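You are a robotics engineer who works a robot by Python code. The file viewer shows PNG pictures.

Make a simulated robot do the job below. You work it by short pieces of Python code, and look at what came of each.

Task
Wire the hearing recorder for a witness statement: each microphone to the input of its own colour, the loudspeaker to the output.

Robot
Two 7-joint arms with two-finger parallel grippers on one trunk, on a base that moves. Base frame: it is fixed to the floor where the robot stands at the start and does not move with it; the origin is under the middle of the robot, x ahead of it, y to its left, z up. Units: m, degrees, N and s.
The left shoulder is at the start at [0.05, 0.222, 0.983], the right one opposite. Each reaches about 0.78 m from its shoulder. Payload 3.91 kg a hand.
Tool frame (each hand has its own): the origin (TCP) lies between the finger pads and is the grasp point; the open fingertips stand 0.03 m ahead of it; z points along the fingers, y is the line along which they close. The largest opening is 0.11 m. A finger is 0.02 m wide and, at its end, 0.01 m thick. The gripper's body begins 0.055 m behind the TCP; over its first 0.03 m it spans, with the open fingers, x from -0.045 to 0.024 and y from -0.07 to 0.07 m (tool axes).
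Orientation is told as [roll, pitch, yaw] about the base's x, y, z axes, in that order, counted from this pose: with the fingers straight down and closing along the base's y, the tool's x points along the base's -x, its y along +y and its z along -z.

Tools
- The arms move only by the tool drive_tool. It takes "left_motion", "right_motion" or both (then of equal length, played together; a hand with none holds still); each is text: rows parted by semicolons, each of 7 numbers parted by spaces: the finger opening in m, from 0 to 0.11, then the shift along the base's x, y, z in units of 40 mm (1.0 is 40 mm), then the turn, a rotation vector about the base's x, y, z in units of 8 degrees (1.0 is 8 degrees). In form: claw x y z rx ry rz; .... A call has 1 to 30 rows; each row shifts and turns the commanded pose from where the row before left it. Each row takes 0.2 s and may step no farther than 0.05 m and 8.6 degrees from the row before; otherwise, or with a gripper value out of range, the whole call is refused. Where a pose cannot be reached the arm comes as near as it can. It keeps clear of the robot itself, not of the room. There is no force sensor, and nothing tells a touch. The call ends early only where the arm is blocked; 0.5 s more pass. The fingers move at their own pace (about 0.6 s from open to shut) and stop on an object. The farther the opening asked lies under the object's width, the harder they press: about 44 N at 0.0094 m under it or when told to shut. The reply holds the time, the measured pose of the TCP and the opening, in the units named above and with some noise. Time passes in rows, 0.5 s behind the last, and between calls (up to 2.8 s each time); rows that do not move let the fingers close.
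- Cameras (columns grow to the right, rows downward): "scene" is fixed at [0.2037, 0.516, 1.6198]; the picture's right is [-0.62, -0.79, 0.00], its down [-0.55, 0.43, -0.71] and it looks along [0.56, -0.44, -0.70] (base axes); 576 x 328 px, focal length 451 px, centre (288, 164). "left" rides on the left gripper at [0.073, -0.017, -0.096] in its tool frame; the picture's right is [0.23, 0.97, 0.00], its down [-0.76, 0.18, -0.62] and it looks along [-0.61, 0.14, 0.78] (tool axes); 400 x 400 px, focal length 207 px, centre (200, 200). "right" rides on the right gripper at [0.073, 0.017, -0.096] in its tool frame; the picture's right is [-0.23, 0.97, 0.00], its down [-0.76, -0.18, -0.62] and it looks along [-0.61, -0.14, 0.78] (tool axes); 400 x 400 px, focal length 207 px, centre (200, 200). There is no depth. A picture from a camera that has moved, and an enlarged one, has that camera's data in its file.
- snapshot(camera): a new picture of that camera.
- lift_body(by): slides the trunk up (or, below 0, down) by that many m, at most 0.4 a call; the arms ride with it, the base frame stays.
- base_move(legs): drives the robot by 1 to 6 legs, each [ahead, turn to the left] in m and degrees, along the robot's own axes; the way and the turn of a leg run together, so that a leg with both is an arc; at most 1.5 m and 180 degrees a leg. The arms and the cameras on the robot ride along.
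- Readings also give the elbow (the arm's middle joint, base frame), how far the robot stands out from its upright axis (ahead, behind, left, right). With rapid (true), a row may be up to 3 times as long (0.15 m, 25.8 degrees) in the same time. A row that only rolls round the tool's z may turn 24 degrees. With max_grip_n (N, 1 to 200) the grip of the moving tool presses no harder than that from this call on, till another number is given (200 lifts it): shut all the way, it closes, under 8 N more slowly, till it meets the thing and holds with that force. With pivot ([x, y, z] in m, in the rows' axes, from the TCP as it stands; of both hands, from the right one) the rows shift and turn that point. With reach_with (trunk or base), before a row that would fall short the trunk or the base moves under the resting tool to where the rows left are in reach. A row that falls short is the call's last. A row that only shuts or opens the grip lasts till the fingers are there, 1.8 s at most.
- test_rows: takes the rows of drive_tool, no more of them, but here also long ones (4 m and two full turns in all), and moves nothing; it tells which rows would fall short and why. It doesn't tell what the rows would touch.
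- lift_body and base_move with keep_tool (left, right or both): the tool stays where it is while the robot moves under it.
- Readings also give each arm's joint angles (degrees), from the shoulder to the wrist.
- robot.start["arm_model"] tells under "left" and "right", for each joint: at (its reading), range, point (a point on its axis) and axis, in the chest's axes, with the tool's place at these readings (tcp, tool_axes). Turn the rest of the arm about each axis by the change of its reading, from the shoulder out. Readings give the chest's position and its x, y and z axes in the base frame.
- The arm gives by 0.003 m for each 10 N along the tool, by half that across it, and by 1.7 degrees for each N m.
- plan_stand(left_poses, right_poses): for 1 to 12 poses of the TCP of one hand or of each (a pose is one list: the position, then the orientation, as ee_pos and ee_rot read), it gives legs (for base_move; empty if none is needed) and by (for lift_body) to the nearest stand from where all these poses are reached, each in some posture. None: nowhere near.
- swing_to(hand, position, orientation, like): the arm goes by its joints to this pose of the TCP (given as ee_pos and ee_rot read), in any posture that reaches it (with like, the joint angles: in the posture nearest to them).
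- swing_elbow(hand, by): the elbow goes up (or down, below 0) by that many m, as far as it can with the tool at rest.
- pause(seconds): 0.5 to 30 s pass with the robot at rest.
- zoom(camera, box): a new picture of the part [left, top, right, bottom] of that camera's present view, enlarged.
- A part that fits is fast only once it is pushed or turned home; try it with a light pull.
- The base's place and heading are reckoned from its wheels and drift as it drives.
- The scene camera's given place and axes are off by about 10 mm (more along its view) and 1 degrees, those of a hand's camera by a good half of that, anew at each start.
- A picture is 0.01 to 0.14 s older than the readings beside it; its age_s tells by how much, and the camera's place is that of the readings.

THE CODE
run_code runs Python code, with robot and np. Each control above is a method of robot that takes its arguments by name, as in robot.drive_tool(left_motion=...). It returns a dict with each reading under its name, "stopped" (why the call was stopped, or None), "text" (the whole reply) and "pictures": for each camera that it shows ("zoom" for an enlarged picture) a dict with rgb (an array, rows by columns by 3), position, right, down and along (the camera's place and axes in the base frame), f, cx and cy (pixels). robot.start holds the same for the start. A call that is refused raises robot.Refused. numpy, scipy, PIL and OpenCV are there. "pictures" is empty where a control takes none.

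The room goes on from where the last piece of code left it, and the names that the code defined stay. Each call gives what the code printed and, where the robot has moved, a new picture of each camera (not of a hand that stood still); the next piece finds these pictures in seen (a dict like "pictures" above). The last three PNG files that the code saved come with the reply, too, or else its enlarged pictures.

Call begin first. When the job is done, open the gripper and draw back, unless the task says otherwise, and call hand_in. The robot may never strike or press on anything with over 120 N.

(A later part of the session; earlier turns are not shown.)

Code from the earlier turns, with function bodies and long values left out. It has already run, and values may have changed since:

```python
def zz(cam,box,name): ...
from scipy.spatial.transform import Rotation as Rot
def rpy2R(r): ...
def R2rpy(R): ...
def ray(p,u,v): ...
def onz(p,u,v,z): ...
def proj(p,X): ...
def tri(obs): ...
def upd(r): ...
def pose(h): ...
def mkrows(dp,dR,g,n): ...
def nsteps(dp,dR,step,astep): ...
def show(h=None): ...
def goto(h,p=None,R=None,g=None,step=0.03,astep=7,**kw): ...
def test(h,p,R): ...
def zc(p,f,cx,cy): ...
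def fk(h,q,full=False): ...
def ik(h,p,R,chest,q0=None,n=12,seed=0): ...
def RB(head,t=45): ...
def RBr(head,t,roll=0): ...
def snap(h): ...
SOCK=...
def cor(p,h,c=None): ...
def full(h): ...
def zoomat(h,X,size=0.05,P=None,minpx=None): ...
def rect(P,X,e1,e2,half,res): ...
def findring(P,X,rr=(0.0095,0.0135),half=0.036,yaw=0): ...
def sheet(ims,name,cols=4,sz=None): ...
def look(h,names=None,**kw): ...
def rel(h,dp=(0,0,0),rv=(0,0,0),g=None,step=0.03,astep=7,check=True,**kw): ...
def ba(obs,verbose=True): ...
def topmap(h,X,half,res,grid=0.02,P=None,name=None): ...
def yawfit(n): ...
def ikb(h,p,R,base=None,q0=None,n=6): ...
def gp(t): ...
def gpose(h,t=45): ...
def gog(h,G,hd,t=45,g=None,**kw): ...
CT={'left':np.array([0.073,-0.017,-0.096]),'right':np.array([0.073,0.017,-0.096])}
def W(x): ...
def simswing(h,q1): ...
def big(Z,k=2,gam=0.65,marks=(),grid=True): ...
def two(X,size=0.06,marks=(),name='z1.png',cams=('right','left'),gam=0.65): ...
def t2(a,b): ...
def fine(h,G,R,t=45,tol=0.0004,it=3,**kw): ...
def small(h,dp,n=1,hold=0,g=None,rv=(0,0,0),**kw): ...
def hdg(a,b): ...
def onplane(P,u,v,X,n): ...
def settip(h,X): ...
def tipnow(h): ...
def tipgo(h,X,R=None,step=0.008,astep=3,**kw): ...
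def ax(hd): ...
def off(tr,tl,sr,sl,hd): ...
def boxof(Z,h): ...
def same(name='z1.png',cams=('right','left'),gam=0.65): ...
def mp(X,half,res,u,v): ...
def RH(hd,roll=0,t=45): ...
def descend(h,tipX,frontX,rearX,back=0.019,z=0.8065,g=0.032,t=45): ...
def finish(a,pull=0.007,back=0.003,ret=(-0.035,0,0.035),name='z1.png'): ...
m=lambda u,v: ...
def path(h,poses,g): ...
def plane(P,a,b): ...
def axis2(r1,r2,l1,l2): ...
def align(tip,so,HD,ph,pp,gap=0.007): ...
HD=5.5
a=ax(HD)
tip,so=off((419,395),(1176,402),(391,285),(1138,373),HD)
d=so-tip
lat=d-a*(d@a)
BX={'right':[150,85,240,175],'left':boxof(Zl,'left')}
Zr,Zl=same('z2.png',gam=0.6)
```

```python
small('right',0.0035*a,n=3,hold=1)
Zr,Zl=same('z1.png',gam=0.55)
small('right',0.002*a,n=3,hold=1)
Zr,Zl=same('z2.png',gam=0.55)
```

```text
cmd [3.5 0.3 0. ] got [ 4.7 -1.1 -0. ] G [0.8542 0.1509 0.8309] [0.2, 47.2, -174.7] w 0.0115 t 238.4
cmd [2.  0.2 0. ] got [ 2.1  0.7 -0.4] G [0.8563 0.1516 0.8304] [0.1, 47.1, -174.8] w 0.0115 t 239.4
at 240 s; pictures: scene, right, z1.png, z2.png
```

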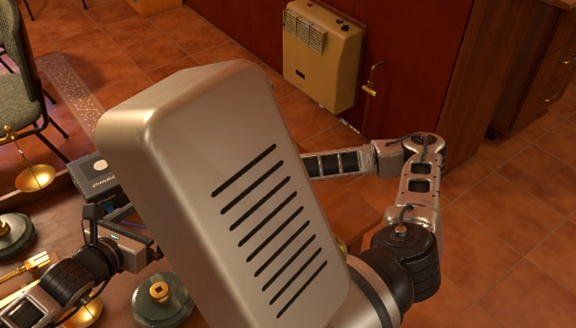

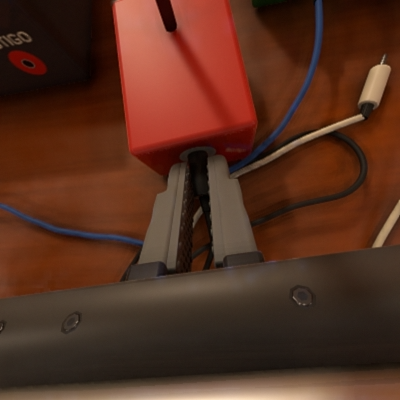

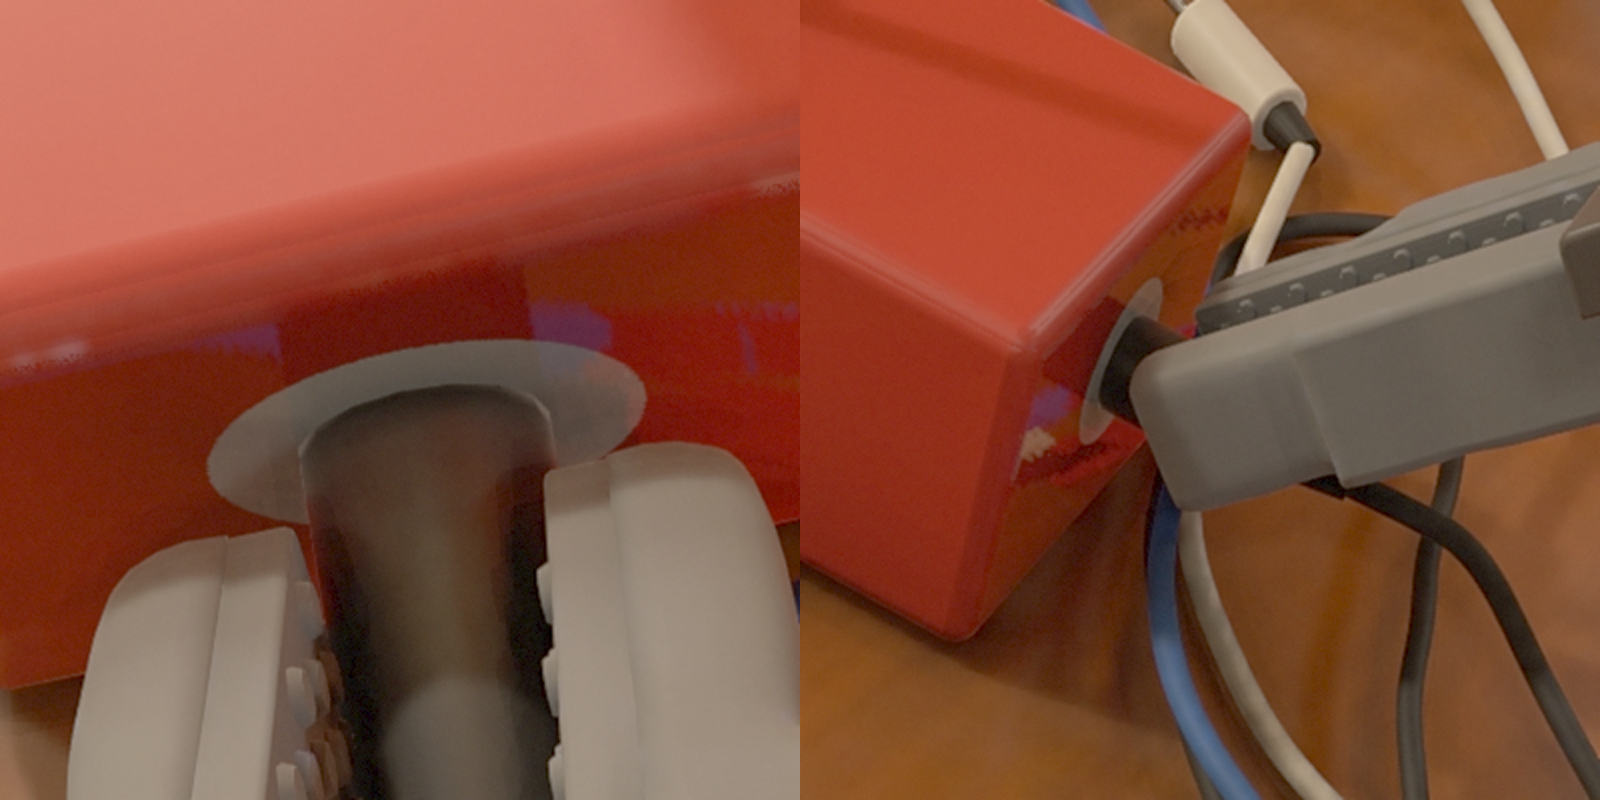

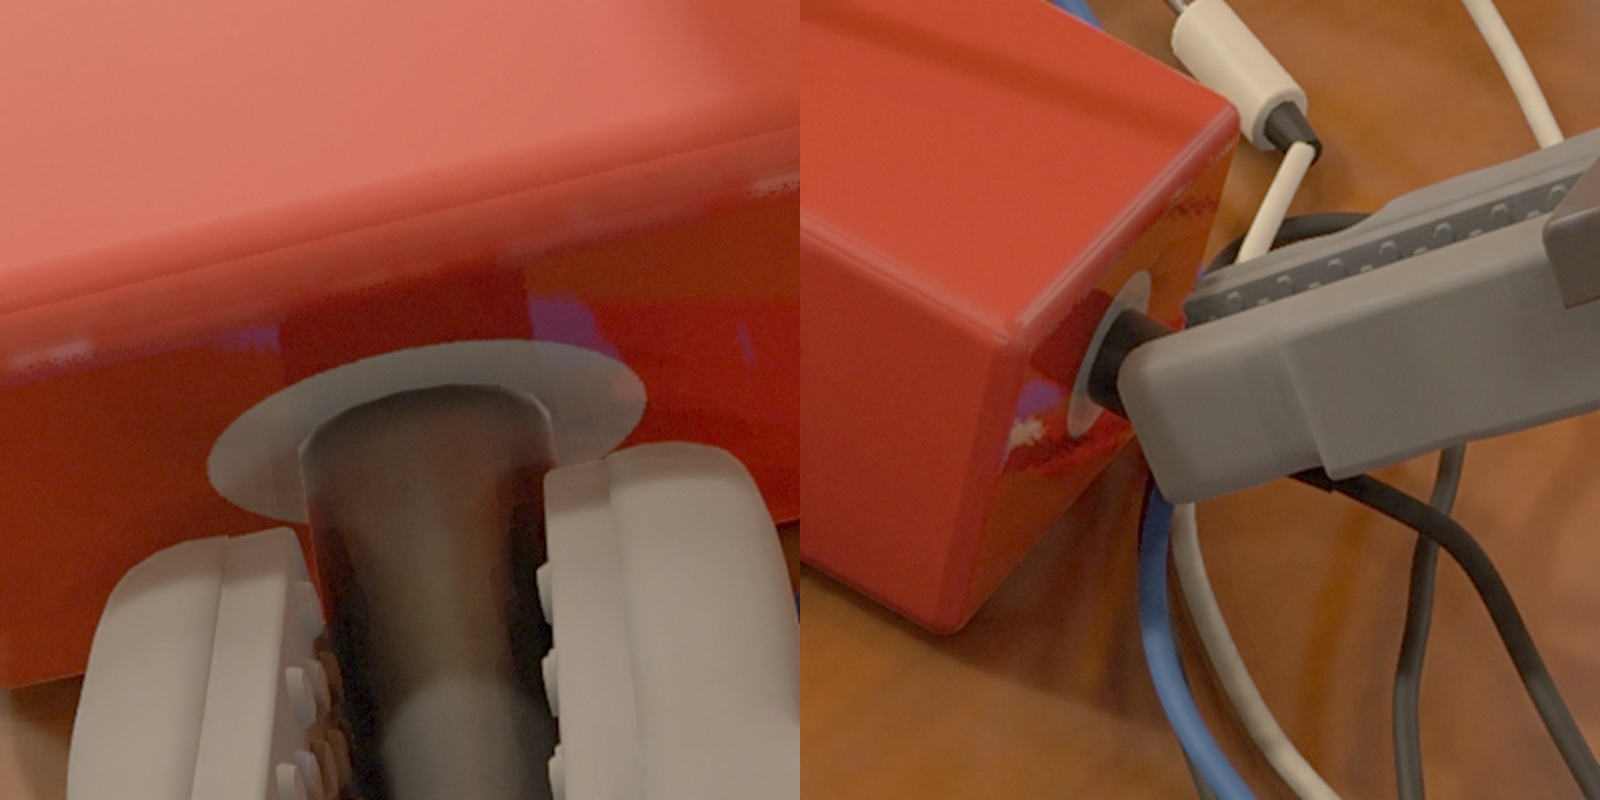

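```python
finish(a,pull=0.006,back=0.0025,ret=(-0.035,-0.003,0.04))
Zr,Zl=two(so-[0.02,0,0],size=0.1,name='z2.png',gam=0.55)
goto('left',pose('left')[0]+[0,0,0.13]);goto('left',[0.86,0.57,1.09])
R=RB(-68,70);pL=np.array([0.87,0.665,1.11])-R@CT['left'];goto('left',pL,R);show('left')
gog('right',[0.75,0.19,0.93],50)
gog('right',[0.712,0.262,0.88],118,g=0.035);show('right')
upd(robot.pause(seconds=0.5))
Xm=[0.70,0.28,0.807];topmap('right',Xm,0.06,0.00015,0.01,name='z3.png');
```

```text
cmd [-6.  -0.6 -0. ] got [-0.  -0.1 -0.4] G [0.8563 0.1516 0.8301] [0.1, 47.6, -174.7] w 0.0115 t 240.8
cmd [2.5 0.2 0. ] got [0.1 0.  0.2] G [0.8563 0.1516 0.8303] [0.0, 47.5, -174.7] w 0.0115 t 241.5
cmd [0 0 0] got [ 1.4 -1.4  0.7] G [0.8578 0.1502 0.8309] [0.5, 47.8, -174.9] w 0.0316 t 242.3
cmd [-35.  -3.  40.] got [-36.   -2.8  41.3] G [0.8218 0.1475 0.8722] [0.5, 47.8, -174.8] w 0.0316 t 243.6
left [0.8778, 0.599, 1.0081] [-0.3, 69.8, 111.8] w 0.1097 q [70.2, 59.3, -60.3, 82.5, -44.5, 57.1, -61.6] elb [0.5344, 0.8396, 1.0217]
right [0.7202, 0.2516, 0.9024] [0.0, 44.8, -61.8] w 0.0344 q [75.0, 50.8, -74.6, 101.0, -56.6, 79.5, -71.4] elb [0.5776, -0.0702, 1.0154]
at 253 s; pictures: scene, right, left, z1.png, z2.png, z3.png
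```

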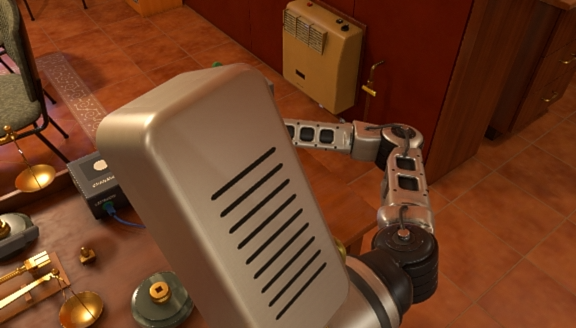

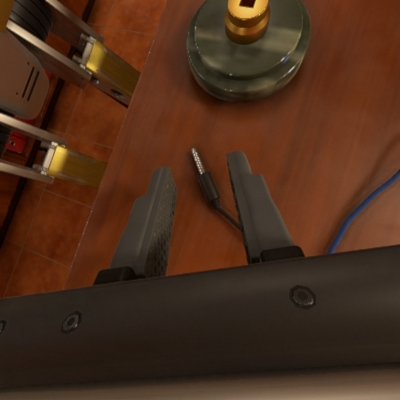

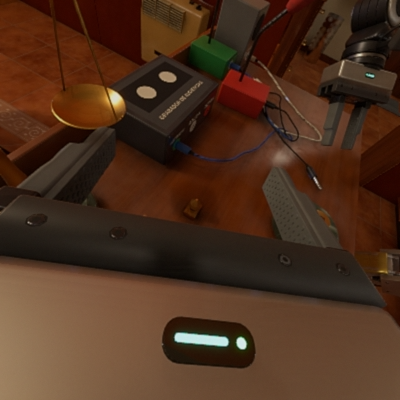

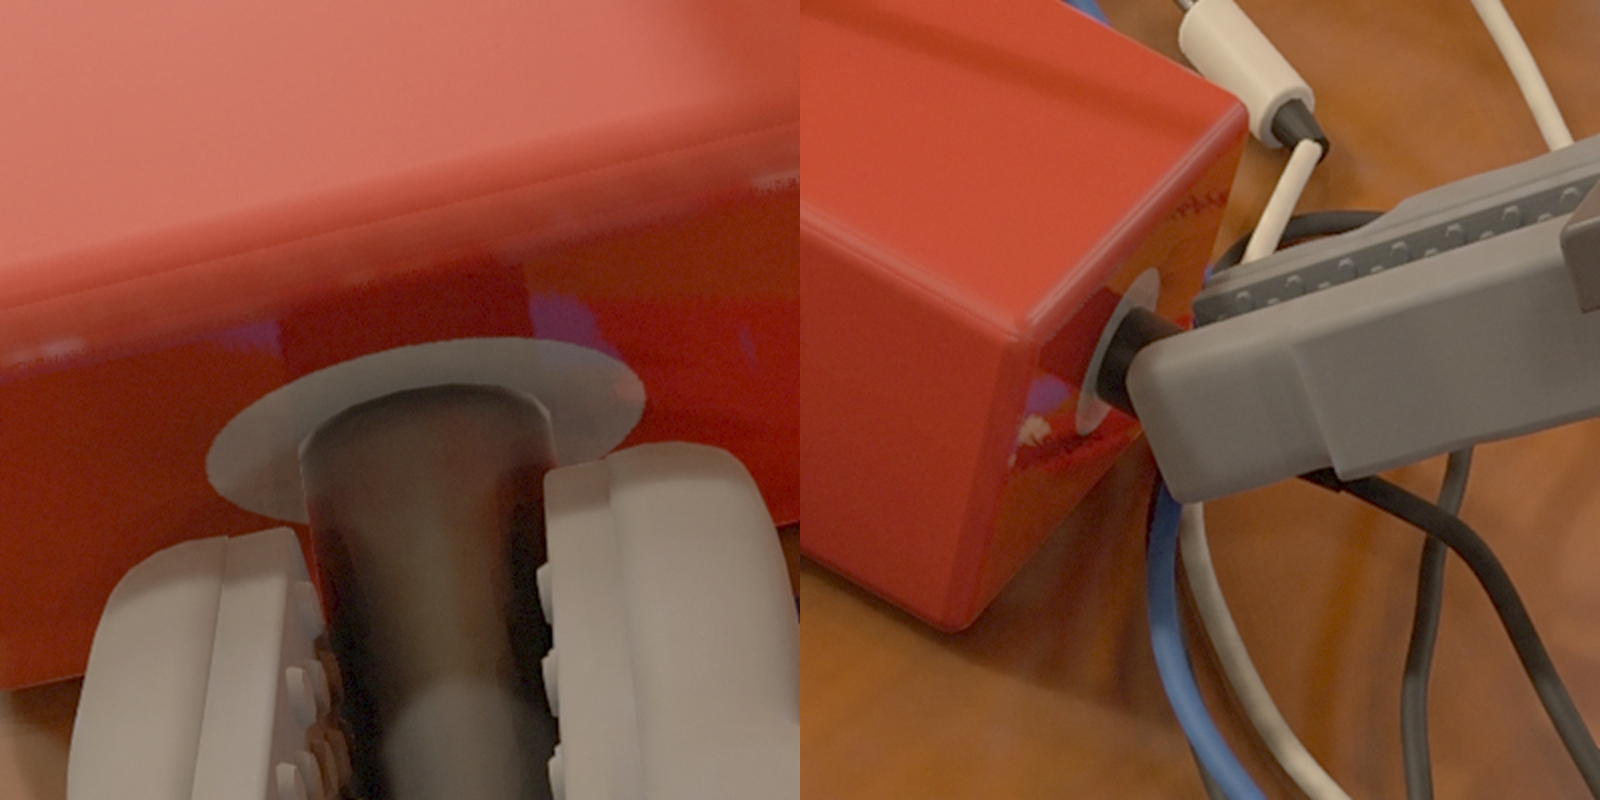

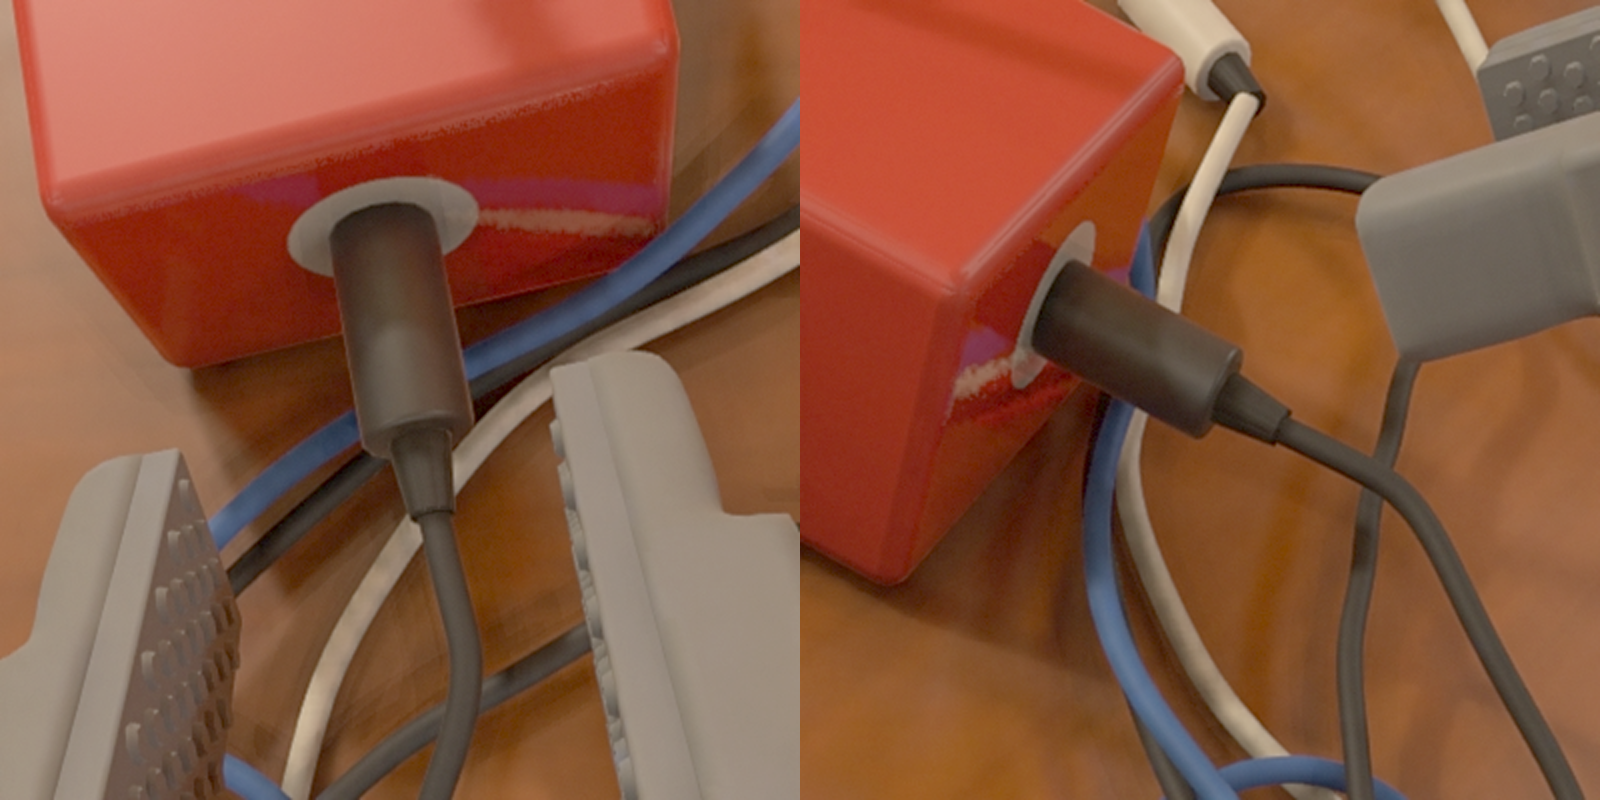

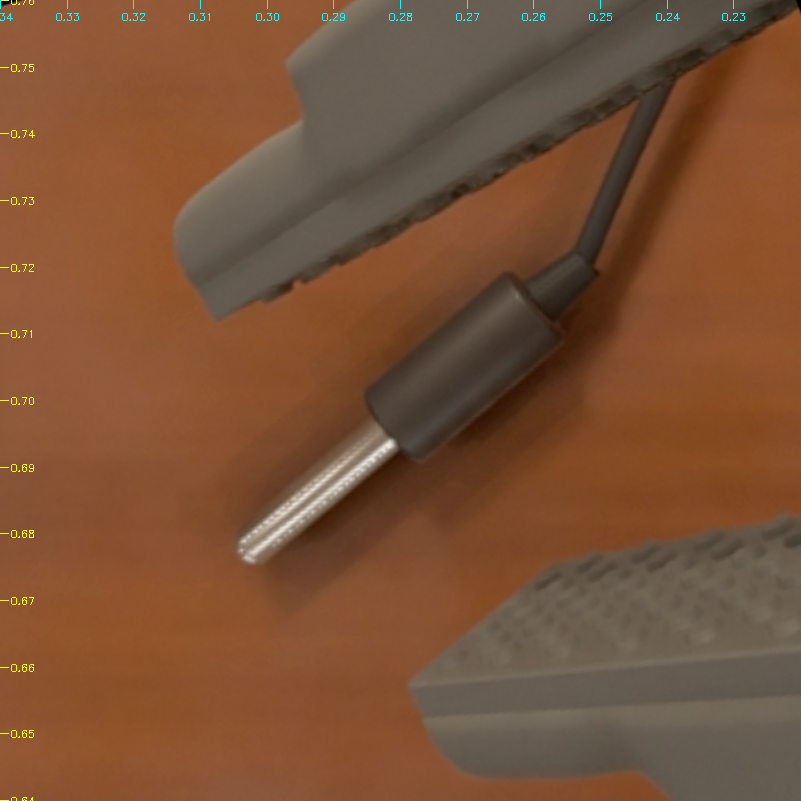

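```python
m=lambda u,v:mp(Xm,0.06,0.00015,u,v)
G,hd=descend('right',m(241,556),m(390,428),m(537,303));show('right')
small('right',[0,0,0],g=0.0,hold=2)
BX['right']=[150,95,250,195]
Zr0=cor(robot.zoom(camera='right',box=BX['right'])['pictures']['zoom'],'right')
small('right',[0.005,0,0.04],n=4)
for p,hd in [([0.74,0.29,0.855],100),([0.80,0.305,0.855],58),([0.855,0.298,0.852],20)]:
    gog('right',p,hd,step=0.012,astep=5)
HD=-0.8;a=ax(HD)
gog('right',[0.895,0.289,0.843],HD,step=0.01,astep=4);show('right')
upd(robot.pause(seconds=0.5))
Zr1=cor(robot.zoom(camera='right',box=BX['right'])['pictures']['zoom'],'right')
sheet([big(Zr0),big(Zr1)],'z1.png')
Zr,Zl=two(SOCK['testigo']-[0.028,0,0],size=0.1,name='z2.png',gam=0.55)
```

```text
heading 130.5214955607897 G [0.7081 0.2671 0.8065]
G now [0.707  0.2664 0.8058] [0.0, 45.3, -49.3]
right [0.7163, 0.2556, 0.8282] [0.0, 45.3, -49.3] w 0.0314 q [68.2, 43.9, -77.8, 91.9, -60.4, 83.7, -87.5] elb [0.593, -0.0422, 0.9832]
cmd [0 0 0] got [ 0.7 -0.3  0.4] G [0.7077 0.2661 0.8062] [0.0, 45.3, -49.3] w 0.0114 t 255.4
cmd [ 5.  0. 40.] got [ 5.9 -0.6 38.2] G [0.7136 0.2655 0.8443] [-0.1, 45.1, -49.3] w 0.0114 t 256.6
right [0.8827, 0.2884, 0.8659] [0.3, 45.0, 179.4] w 0.0114 q [73.8, 28.8, -81.5, 102.0, -147.1, 80.6, 75.2] elb [0.642, 0.0234, 0.9859]
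at 265 s; pictures: scene, right, z1.png, z2.png
```

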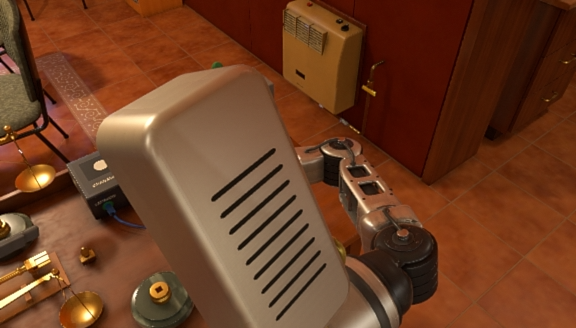

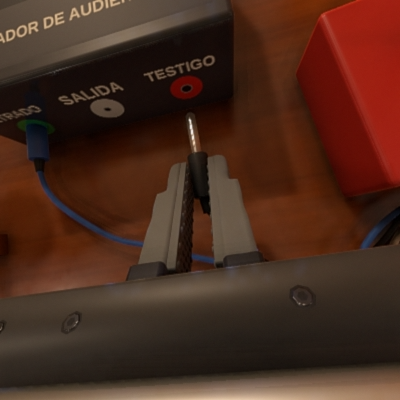

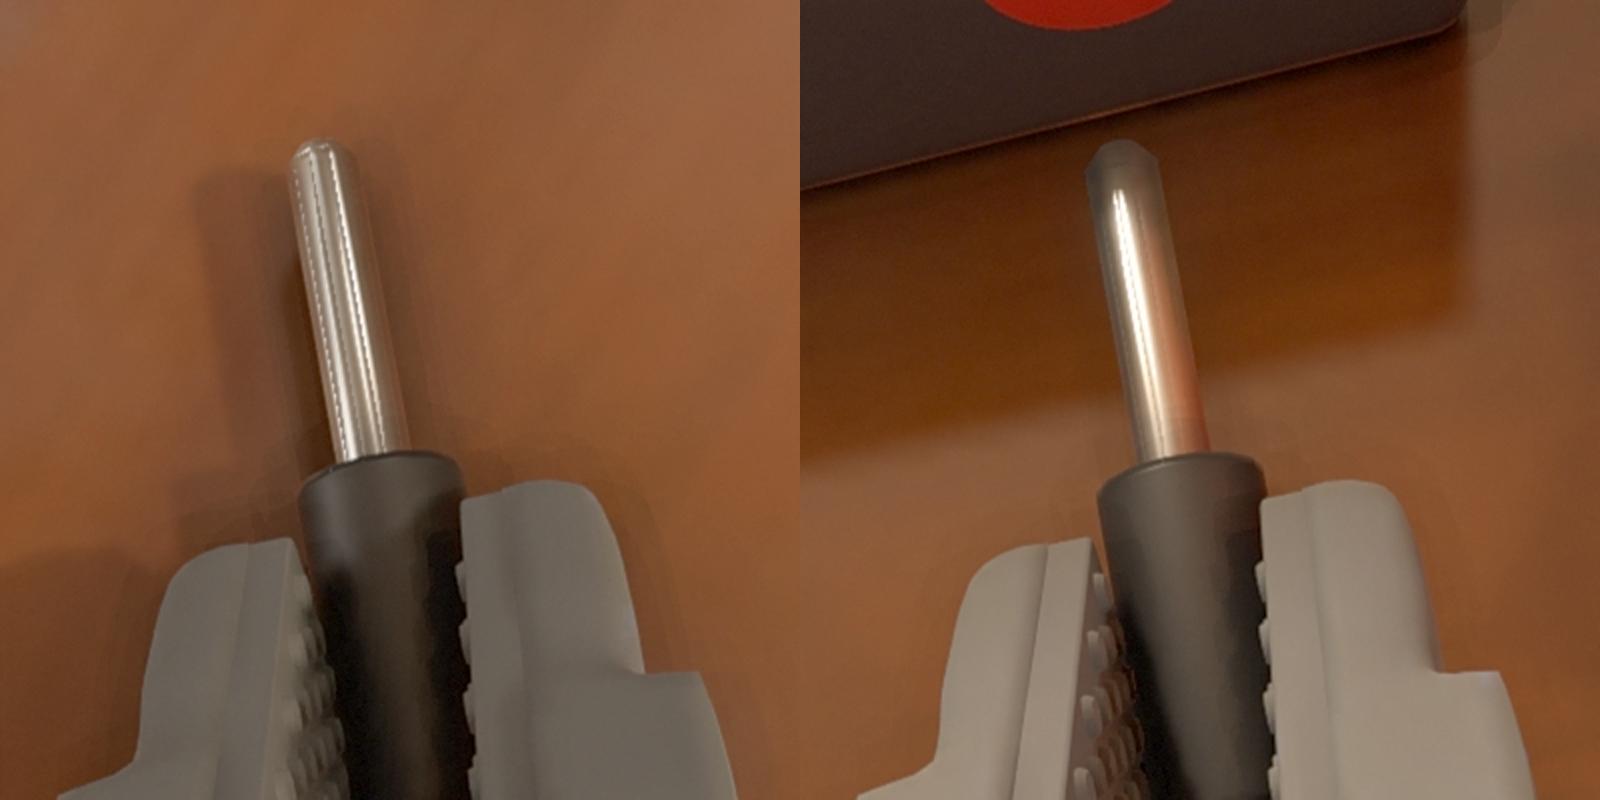

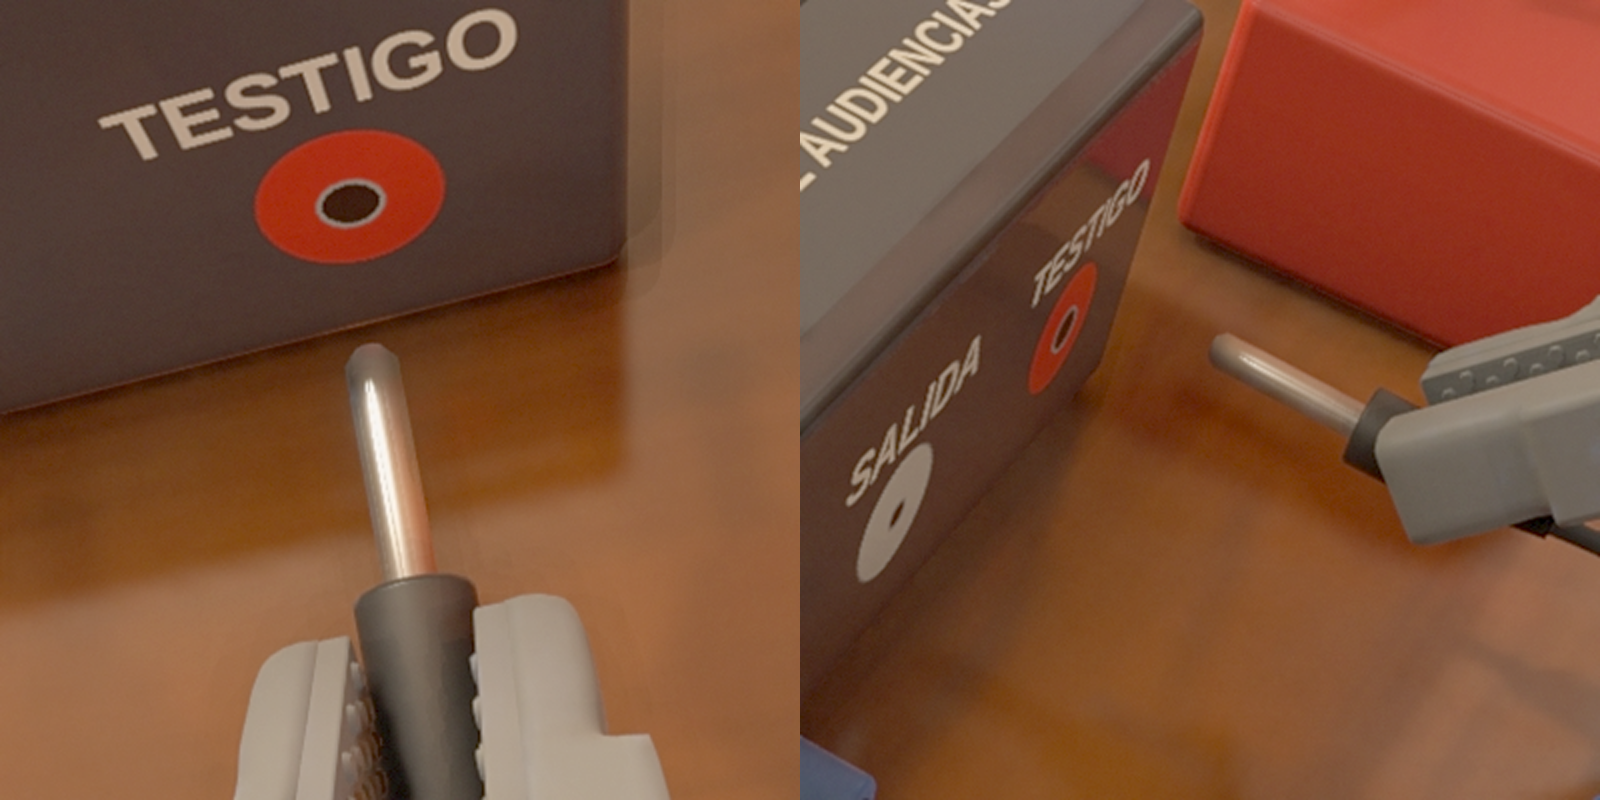

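```python
tip,so=off((372,370),(1225,350),(351,202),(1066,327),HD)
d=axis2((372,370),(411,575),(1225,350),(1355,421))
ph=np.degrees(np.arctan2(d[1],d[0]));pp=np.degrees(np.arcsin(d[2]))
align(tip,so,HD,ph,pp*0.7)
Zr,Zl=two(so-0.01*a,size=0.045,gam=0.55)
```

```text
tip [0.9425 0.2896 0.8443] [array([-0.1, -1.6]), array([0.5, 0.8])] sock [0.9715 0.2897 0.8334] [array([-0.1, -1.1]), array([0.3, 0.6])]
ahead 29.03 left 0.44 up -10.97 mm
axis heading 0.4 pitch 0.8
tip [0.9653 0.2895 0.8325] [0.0, 44.4, 177.8] w 0.0114
cmd [0 0 0] got [ 0.2 -0.1  0.3] G [0.9196 0.2892 0.8322] [0.0, 44.5, 177.8] w 0.0114 t 266.4
at 266 s; pictures: scene, right, z1.png
```

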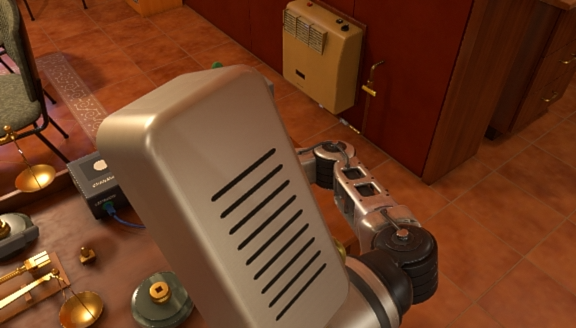

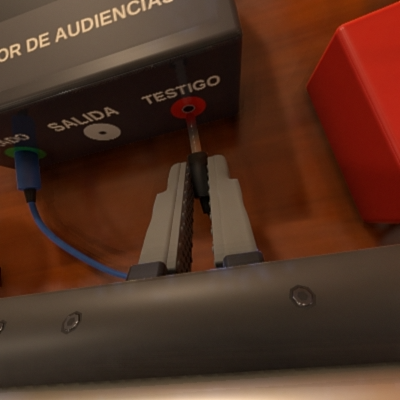

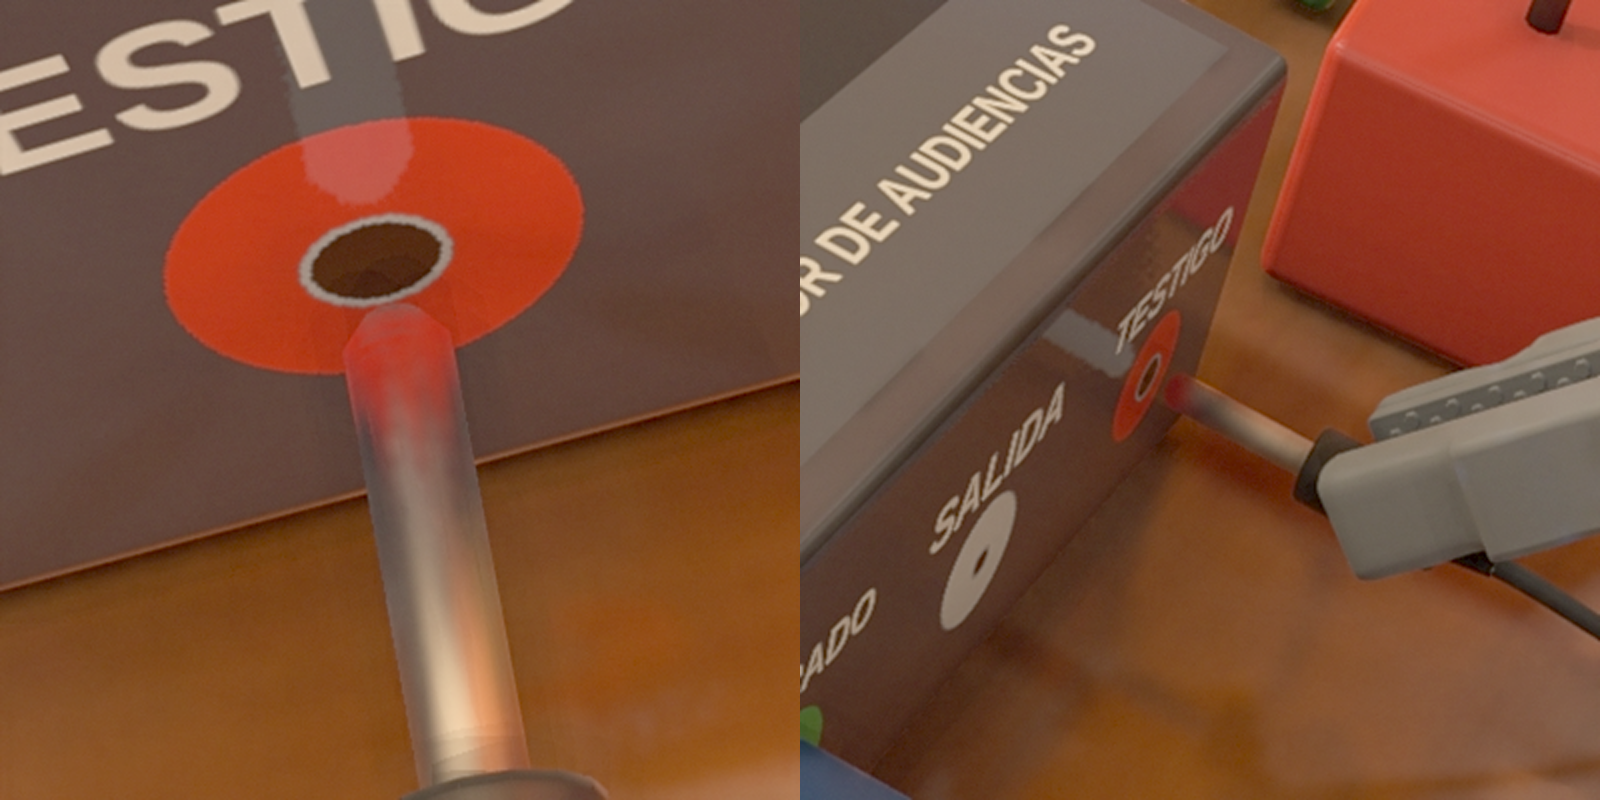

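```python
tip,so=off((399,357),(1183,394),(377,260),(1149,377),HD)
d=so-tip;lat=d-a*(d@a)
small('right',lat+0.001*a,n=2,hold=1)
small('right',0.009*a,n=5,hold=1)
BX={'right':[150,85,240,175],'left':boxof(Zl,'left')}
Zr,Zl=same('z1.png',gam=0.55)
```

```text
tip [0.9646 0.2894 0.833 ] [array([-0.2, -1.6]), array([0.3, 0.4])] sock [0.9713 0.2894 0.8326] [array([-0.7, -4.8]), array([0.8, 1.2])]
ahead 6.69 left 0.18 up -0.37 mm
cmd [ 1.   0.2 -0.4] got [-0.4  0.3  0. ] G [0.9192 0.2895 0.8322] [0.0, 44.5, 177.8] w 0.0114 t 267.1
cmd [ 9.  -0.1  0. ] got [10.4 -0.1 -0.5] G [0.9296 0.2894 0.8317] [0.0, 44.5, 177.8] w 0.0114 t 268.4
at 268 s; pictures: scene, right, z1.png
```

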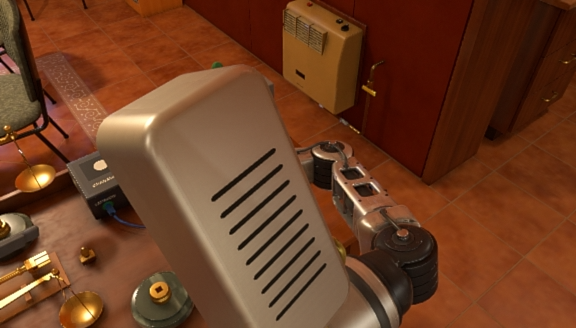

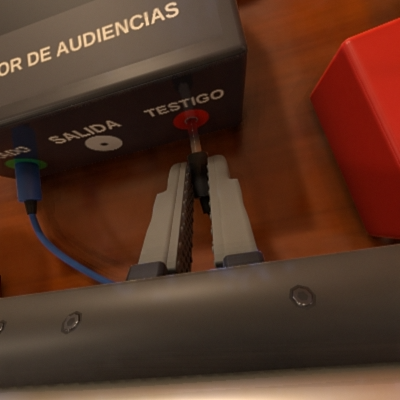

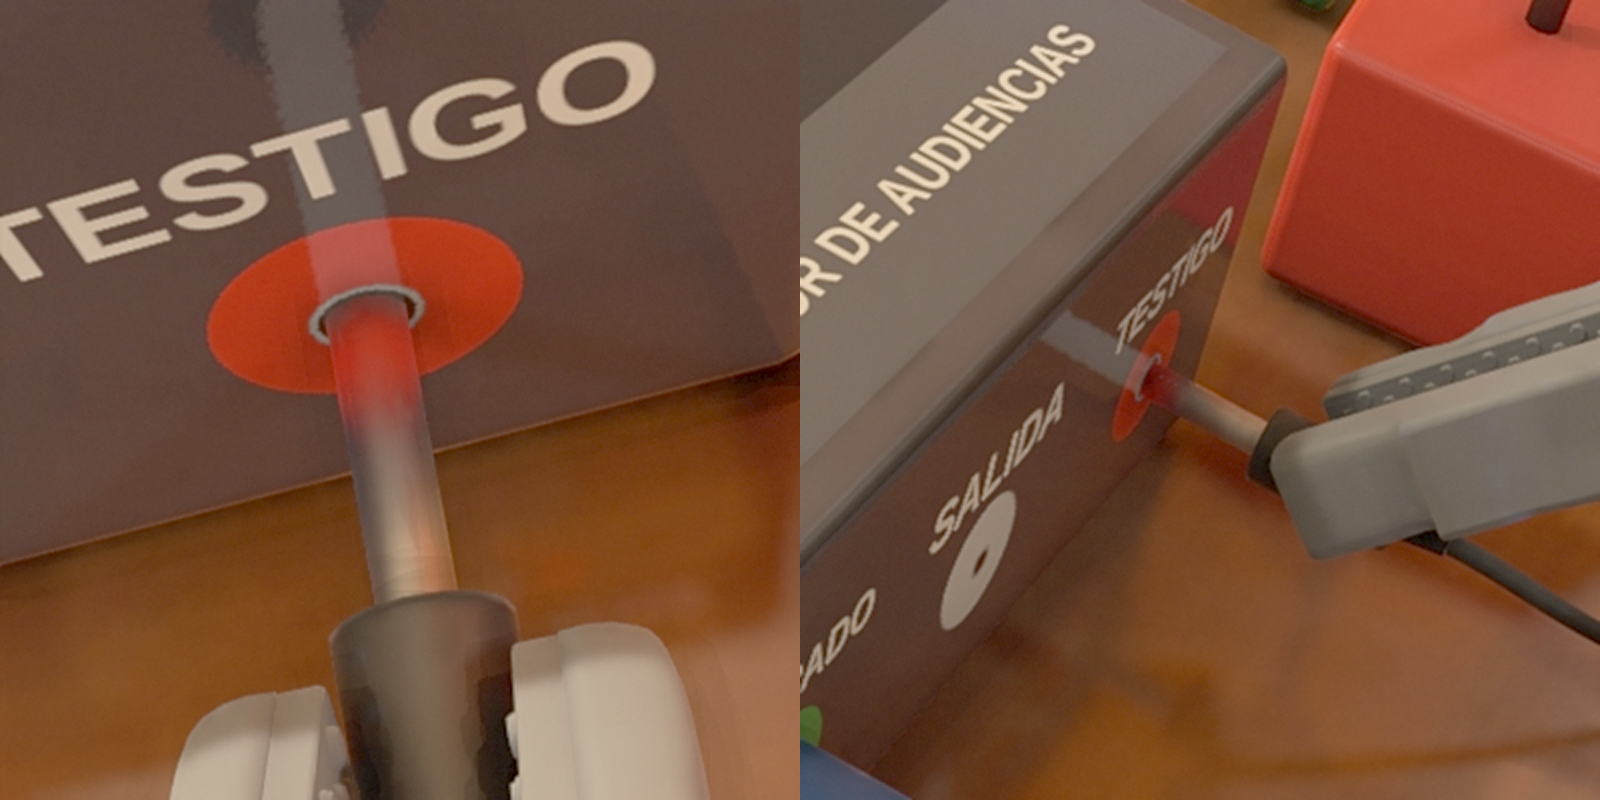

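```python
small('right',0.018*a,n=10,hold=1)
BX['right']=[162,118,229,185]
small('right',0.008*a,n=6,hold=1)
Zr,Zl=same('z1.png',gam=0.55)
small('right',0.003*a,n=3,hold=1)
Zr,Zl=same('z2.png',gam=0.55)
small('right',0.002*a,n=3,hold=1)
Zr,Zl=same('z3.png',gam=0.55)
```

```text
cmd [18.  -0.3  0. ] got [12.8  1.1  2.2] G [0.9424 0.2905 0.8339] [0.2, 44.2, 177.9] w 0.0113 t 270.7
cmd [ 8.  -0.1  0. ] got [ 7.1 -0.5 -1.9] G [0.9495 0.29   0.832 ] [0.2, 43.9, 178.1] w 0.0113 t 272.3
cmd [ 3. -0.  0.] got [ 2.8  0.8 -0.4] G [0.9523 0.2908 0.8316] [0.2, 43.9, 178.1] w 0.0113 t 273.1
cmd [ 2. -0.  0.] got [1.  0.  1.5] G [0.9533 0.2908 0.8331] [0.2, 43.9, 178.1] w 0.0113 t 274.0
at 274 s; pictures: scene, right, z1.png, z2.png, z3.png
```

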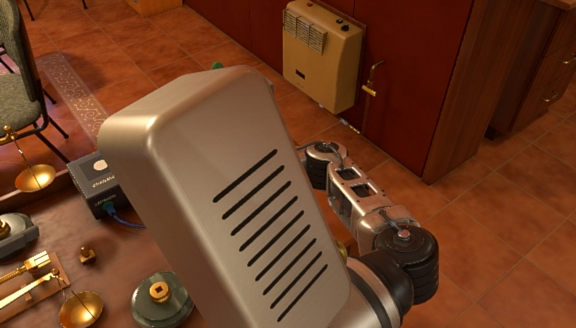

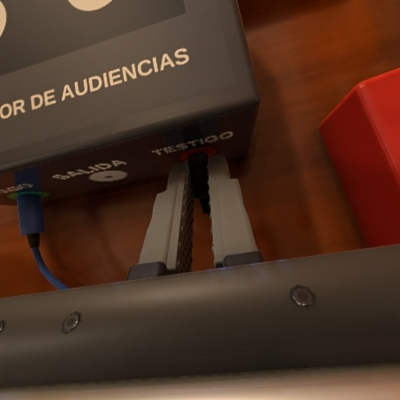

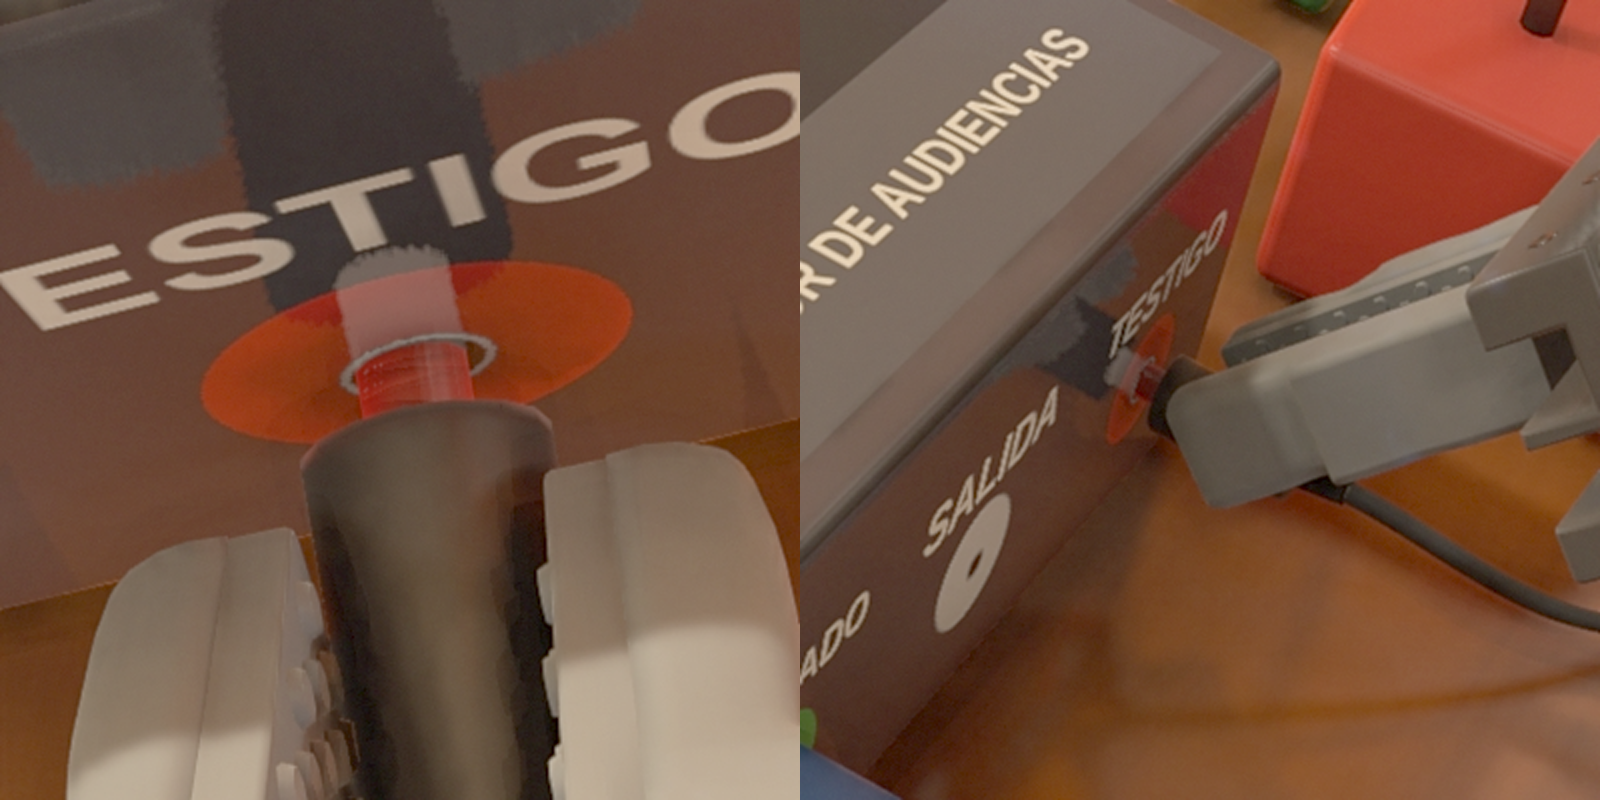

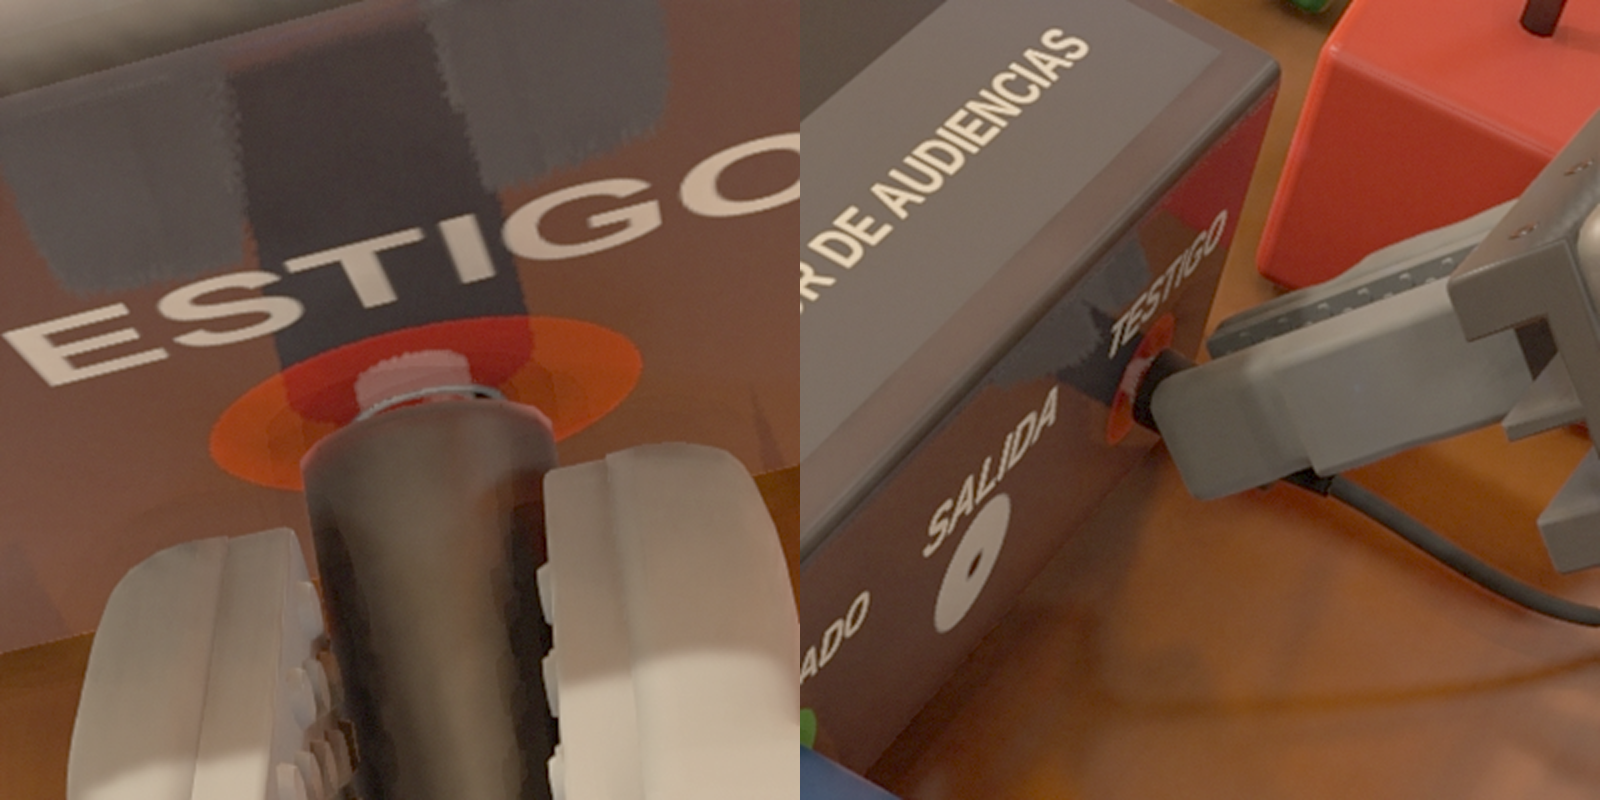

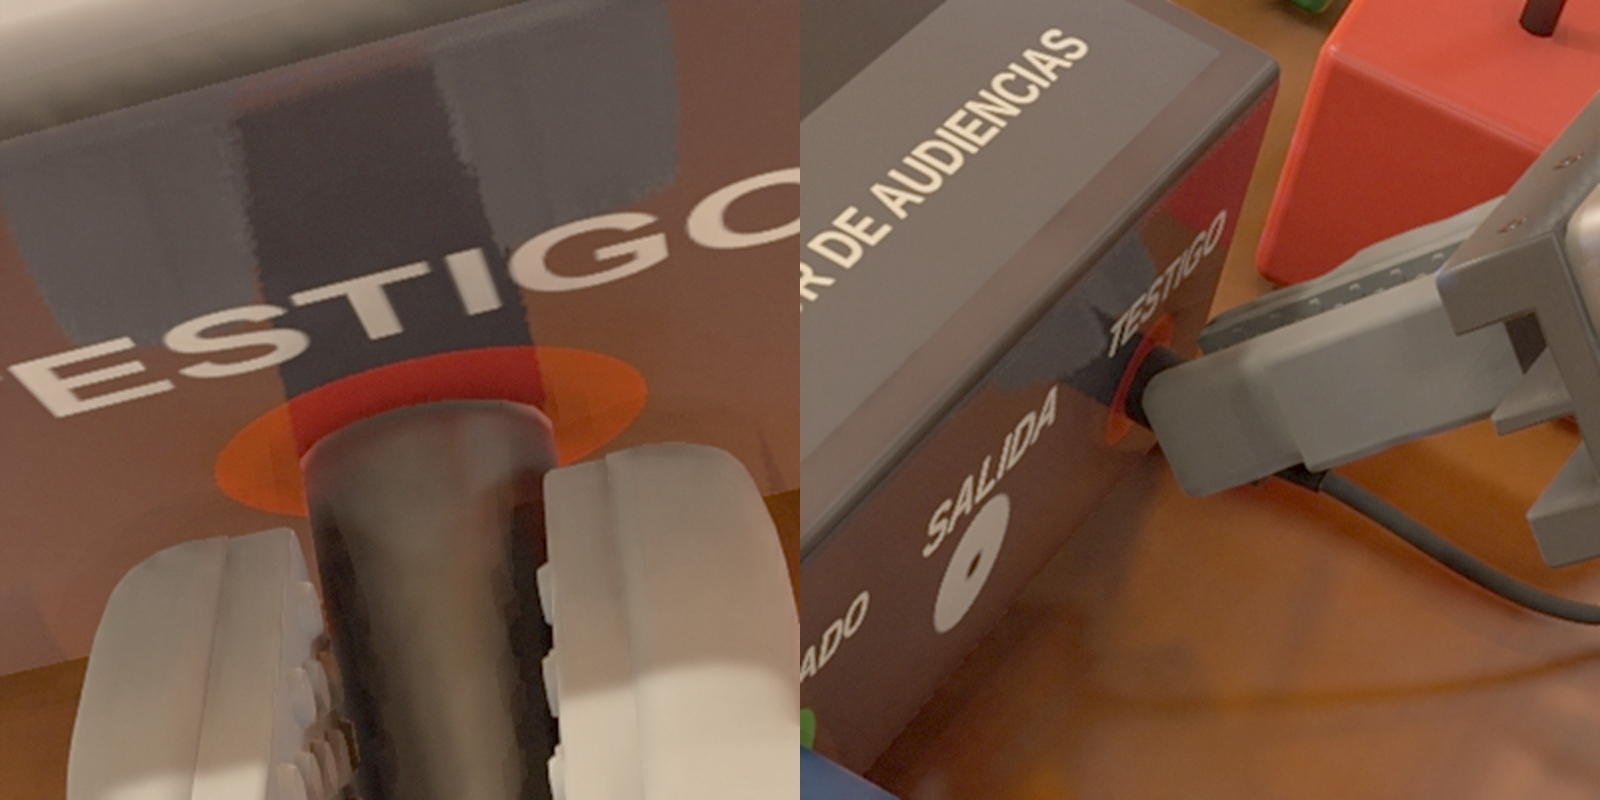

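```python
small('right',0.002*a,n=3,hold=1)
Zr,Zl=same('z3.png',gam=0.55)
```

```text
cmd [ 2. -0.  0.] got [ 0.5 -1.6 -1.6] G [0.9538 0.2891 0.8316] [0.7, 43.5, 178.5] w 0.0114 t 274.9
at 275 s; pictures: scene, z3.png
```

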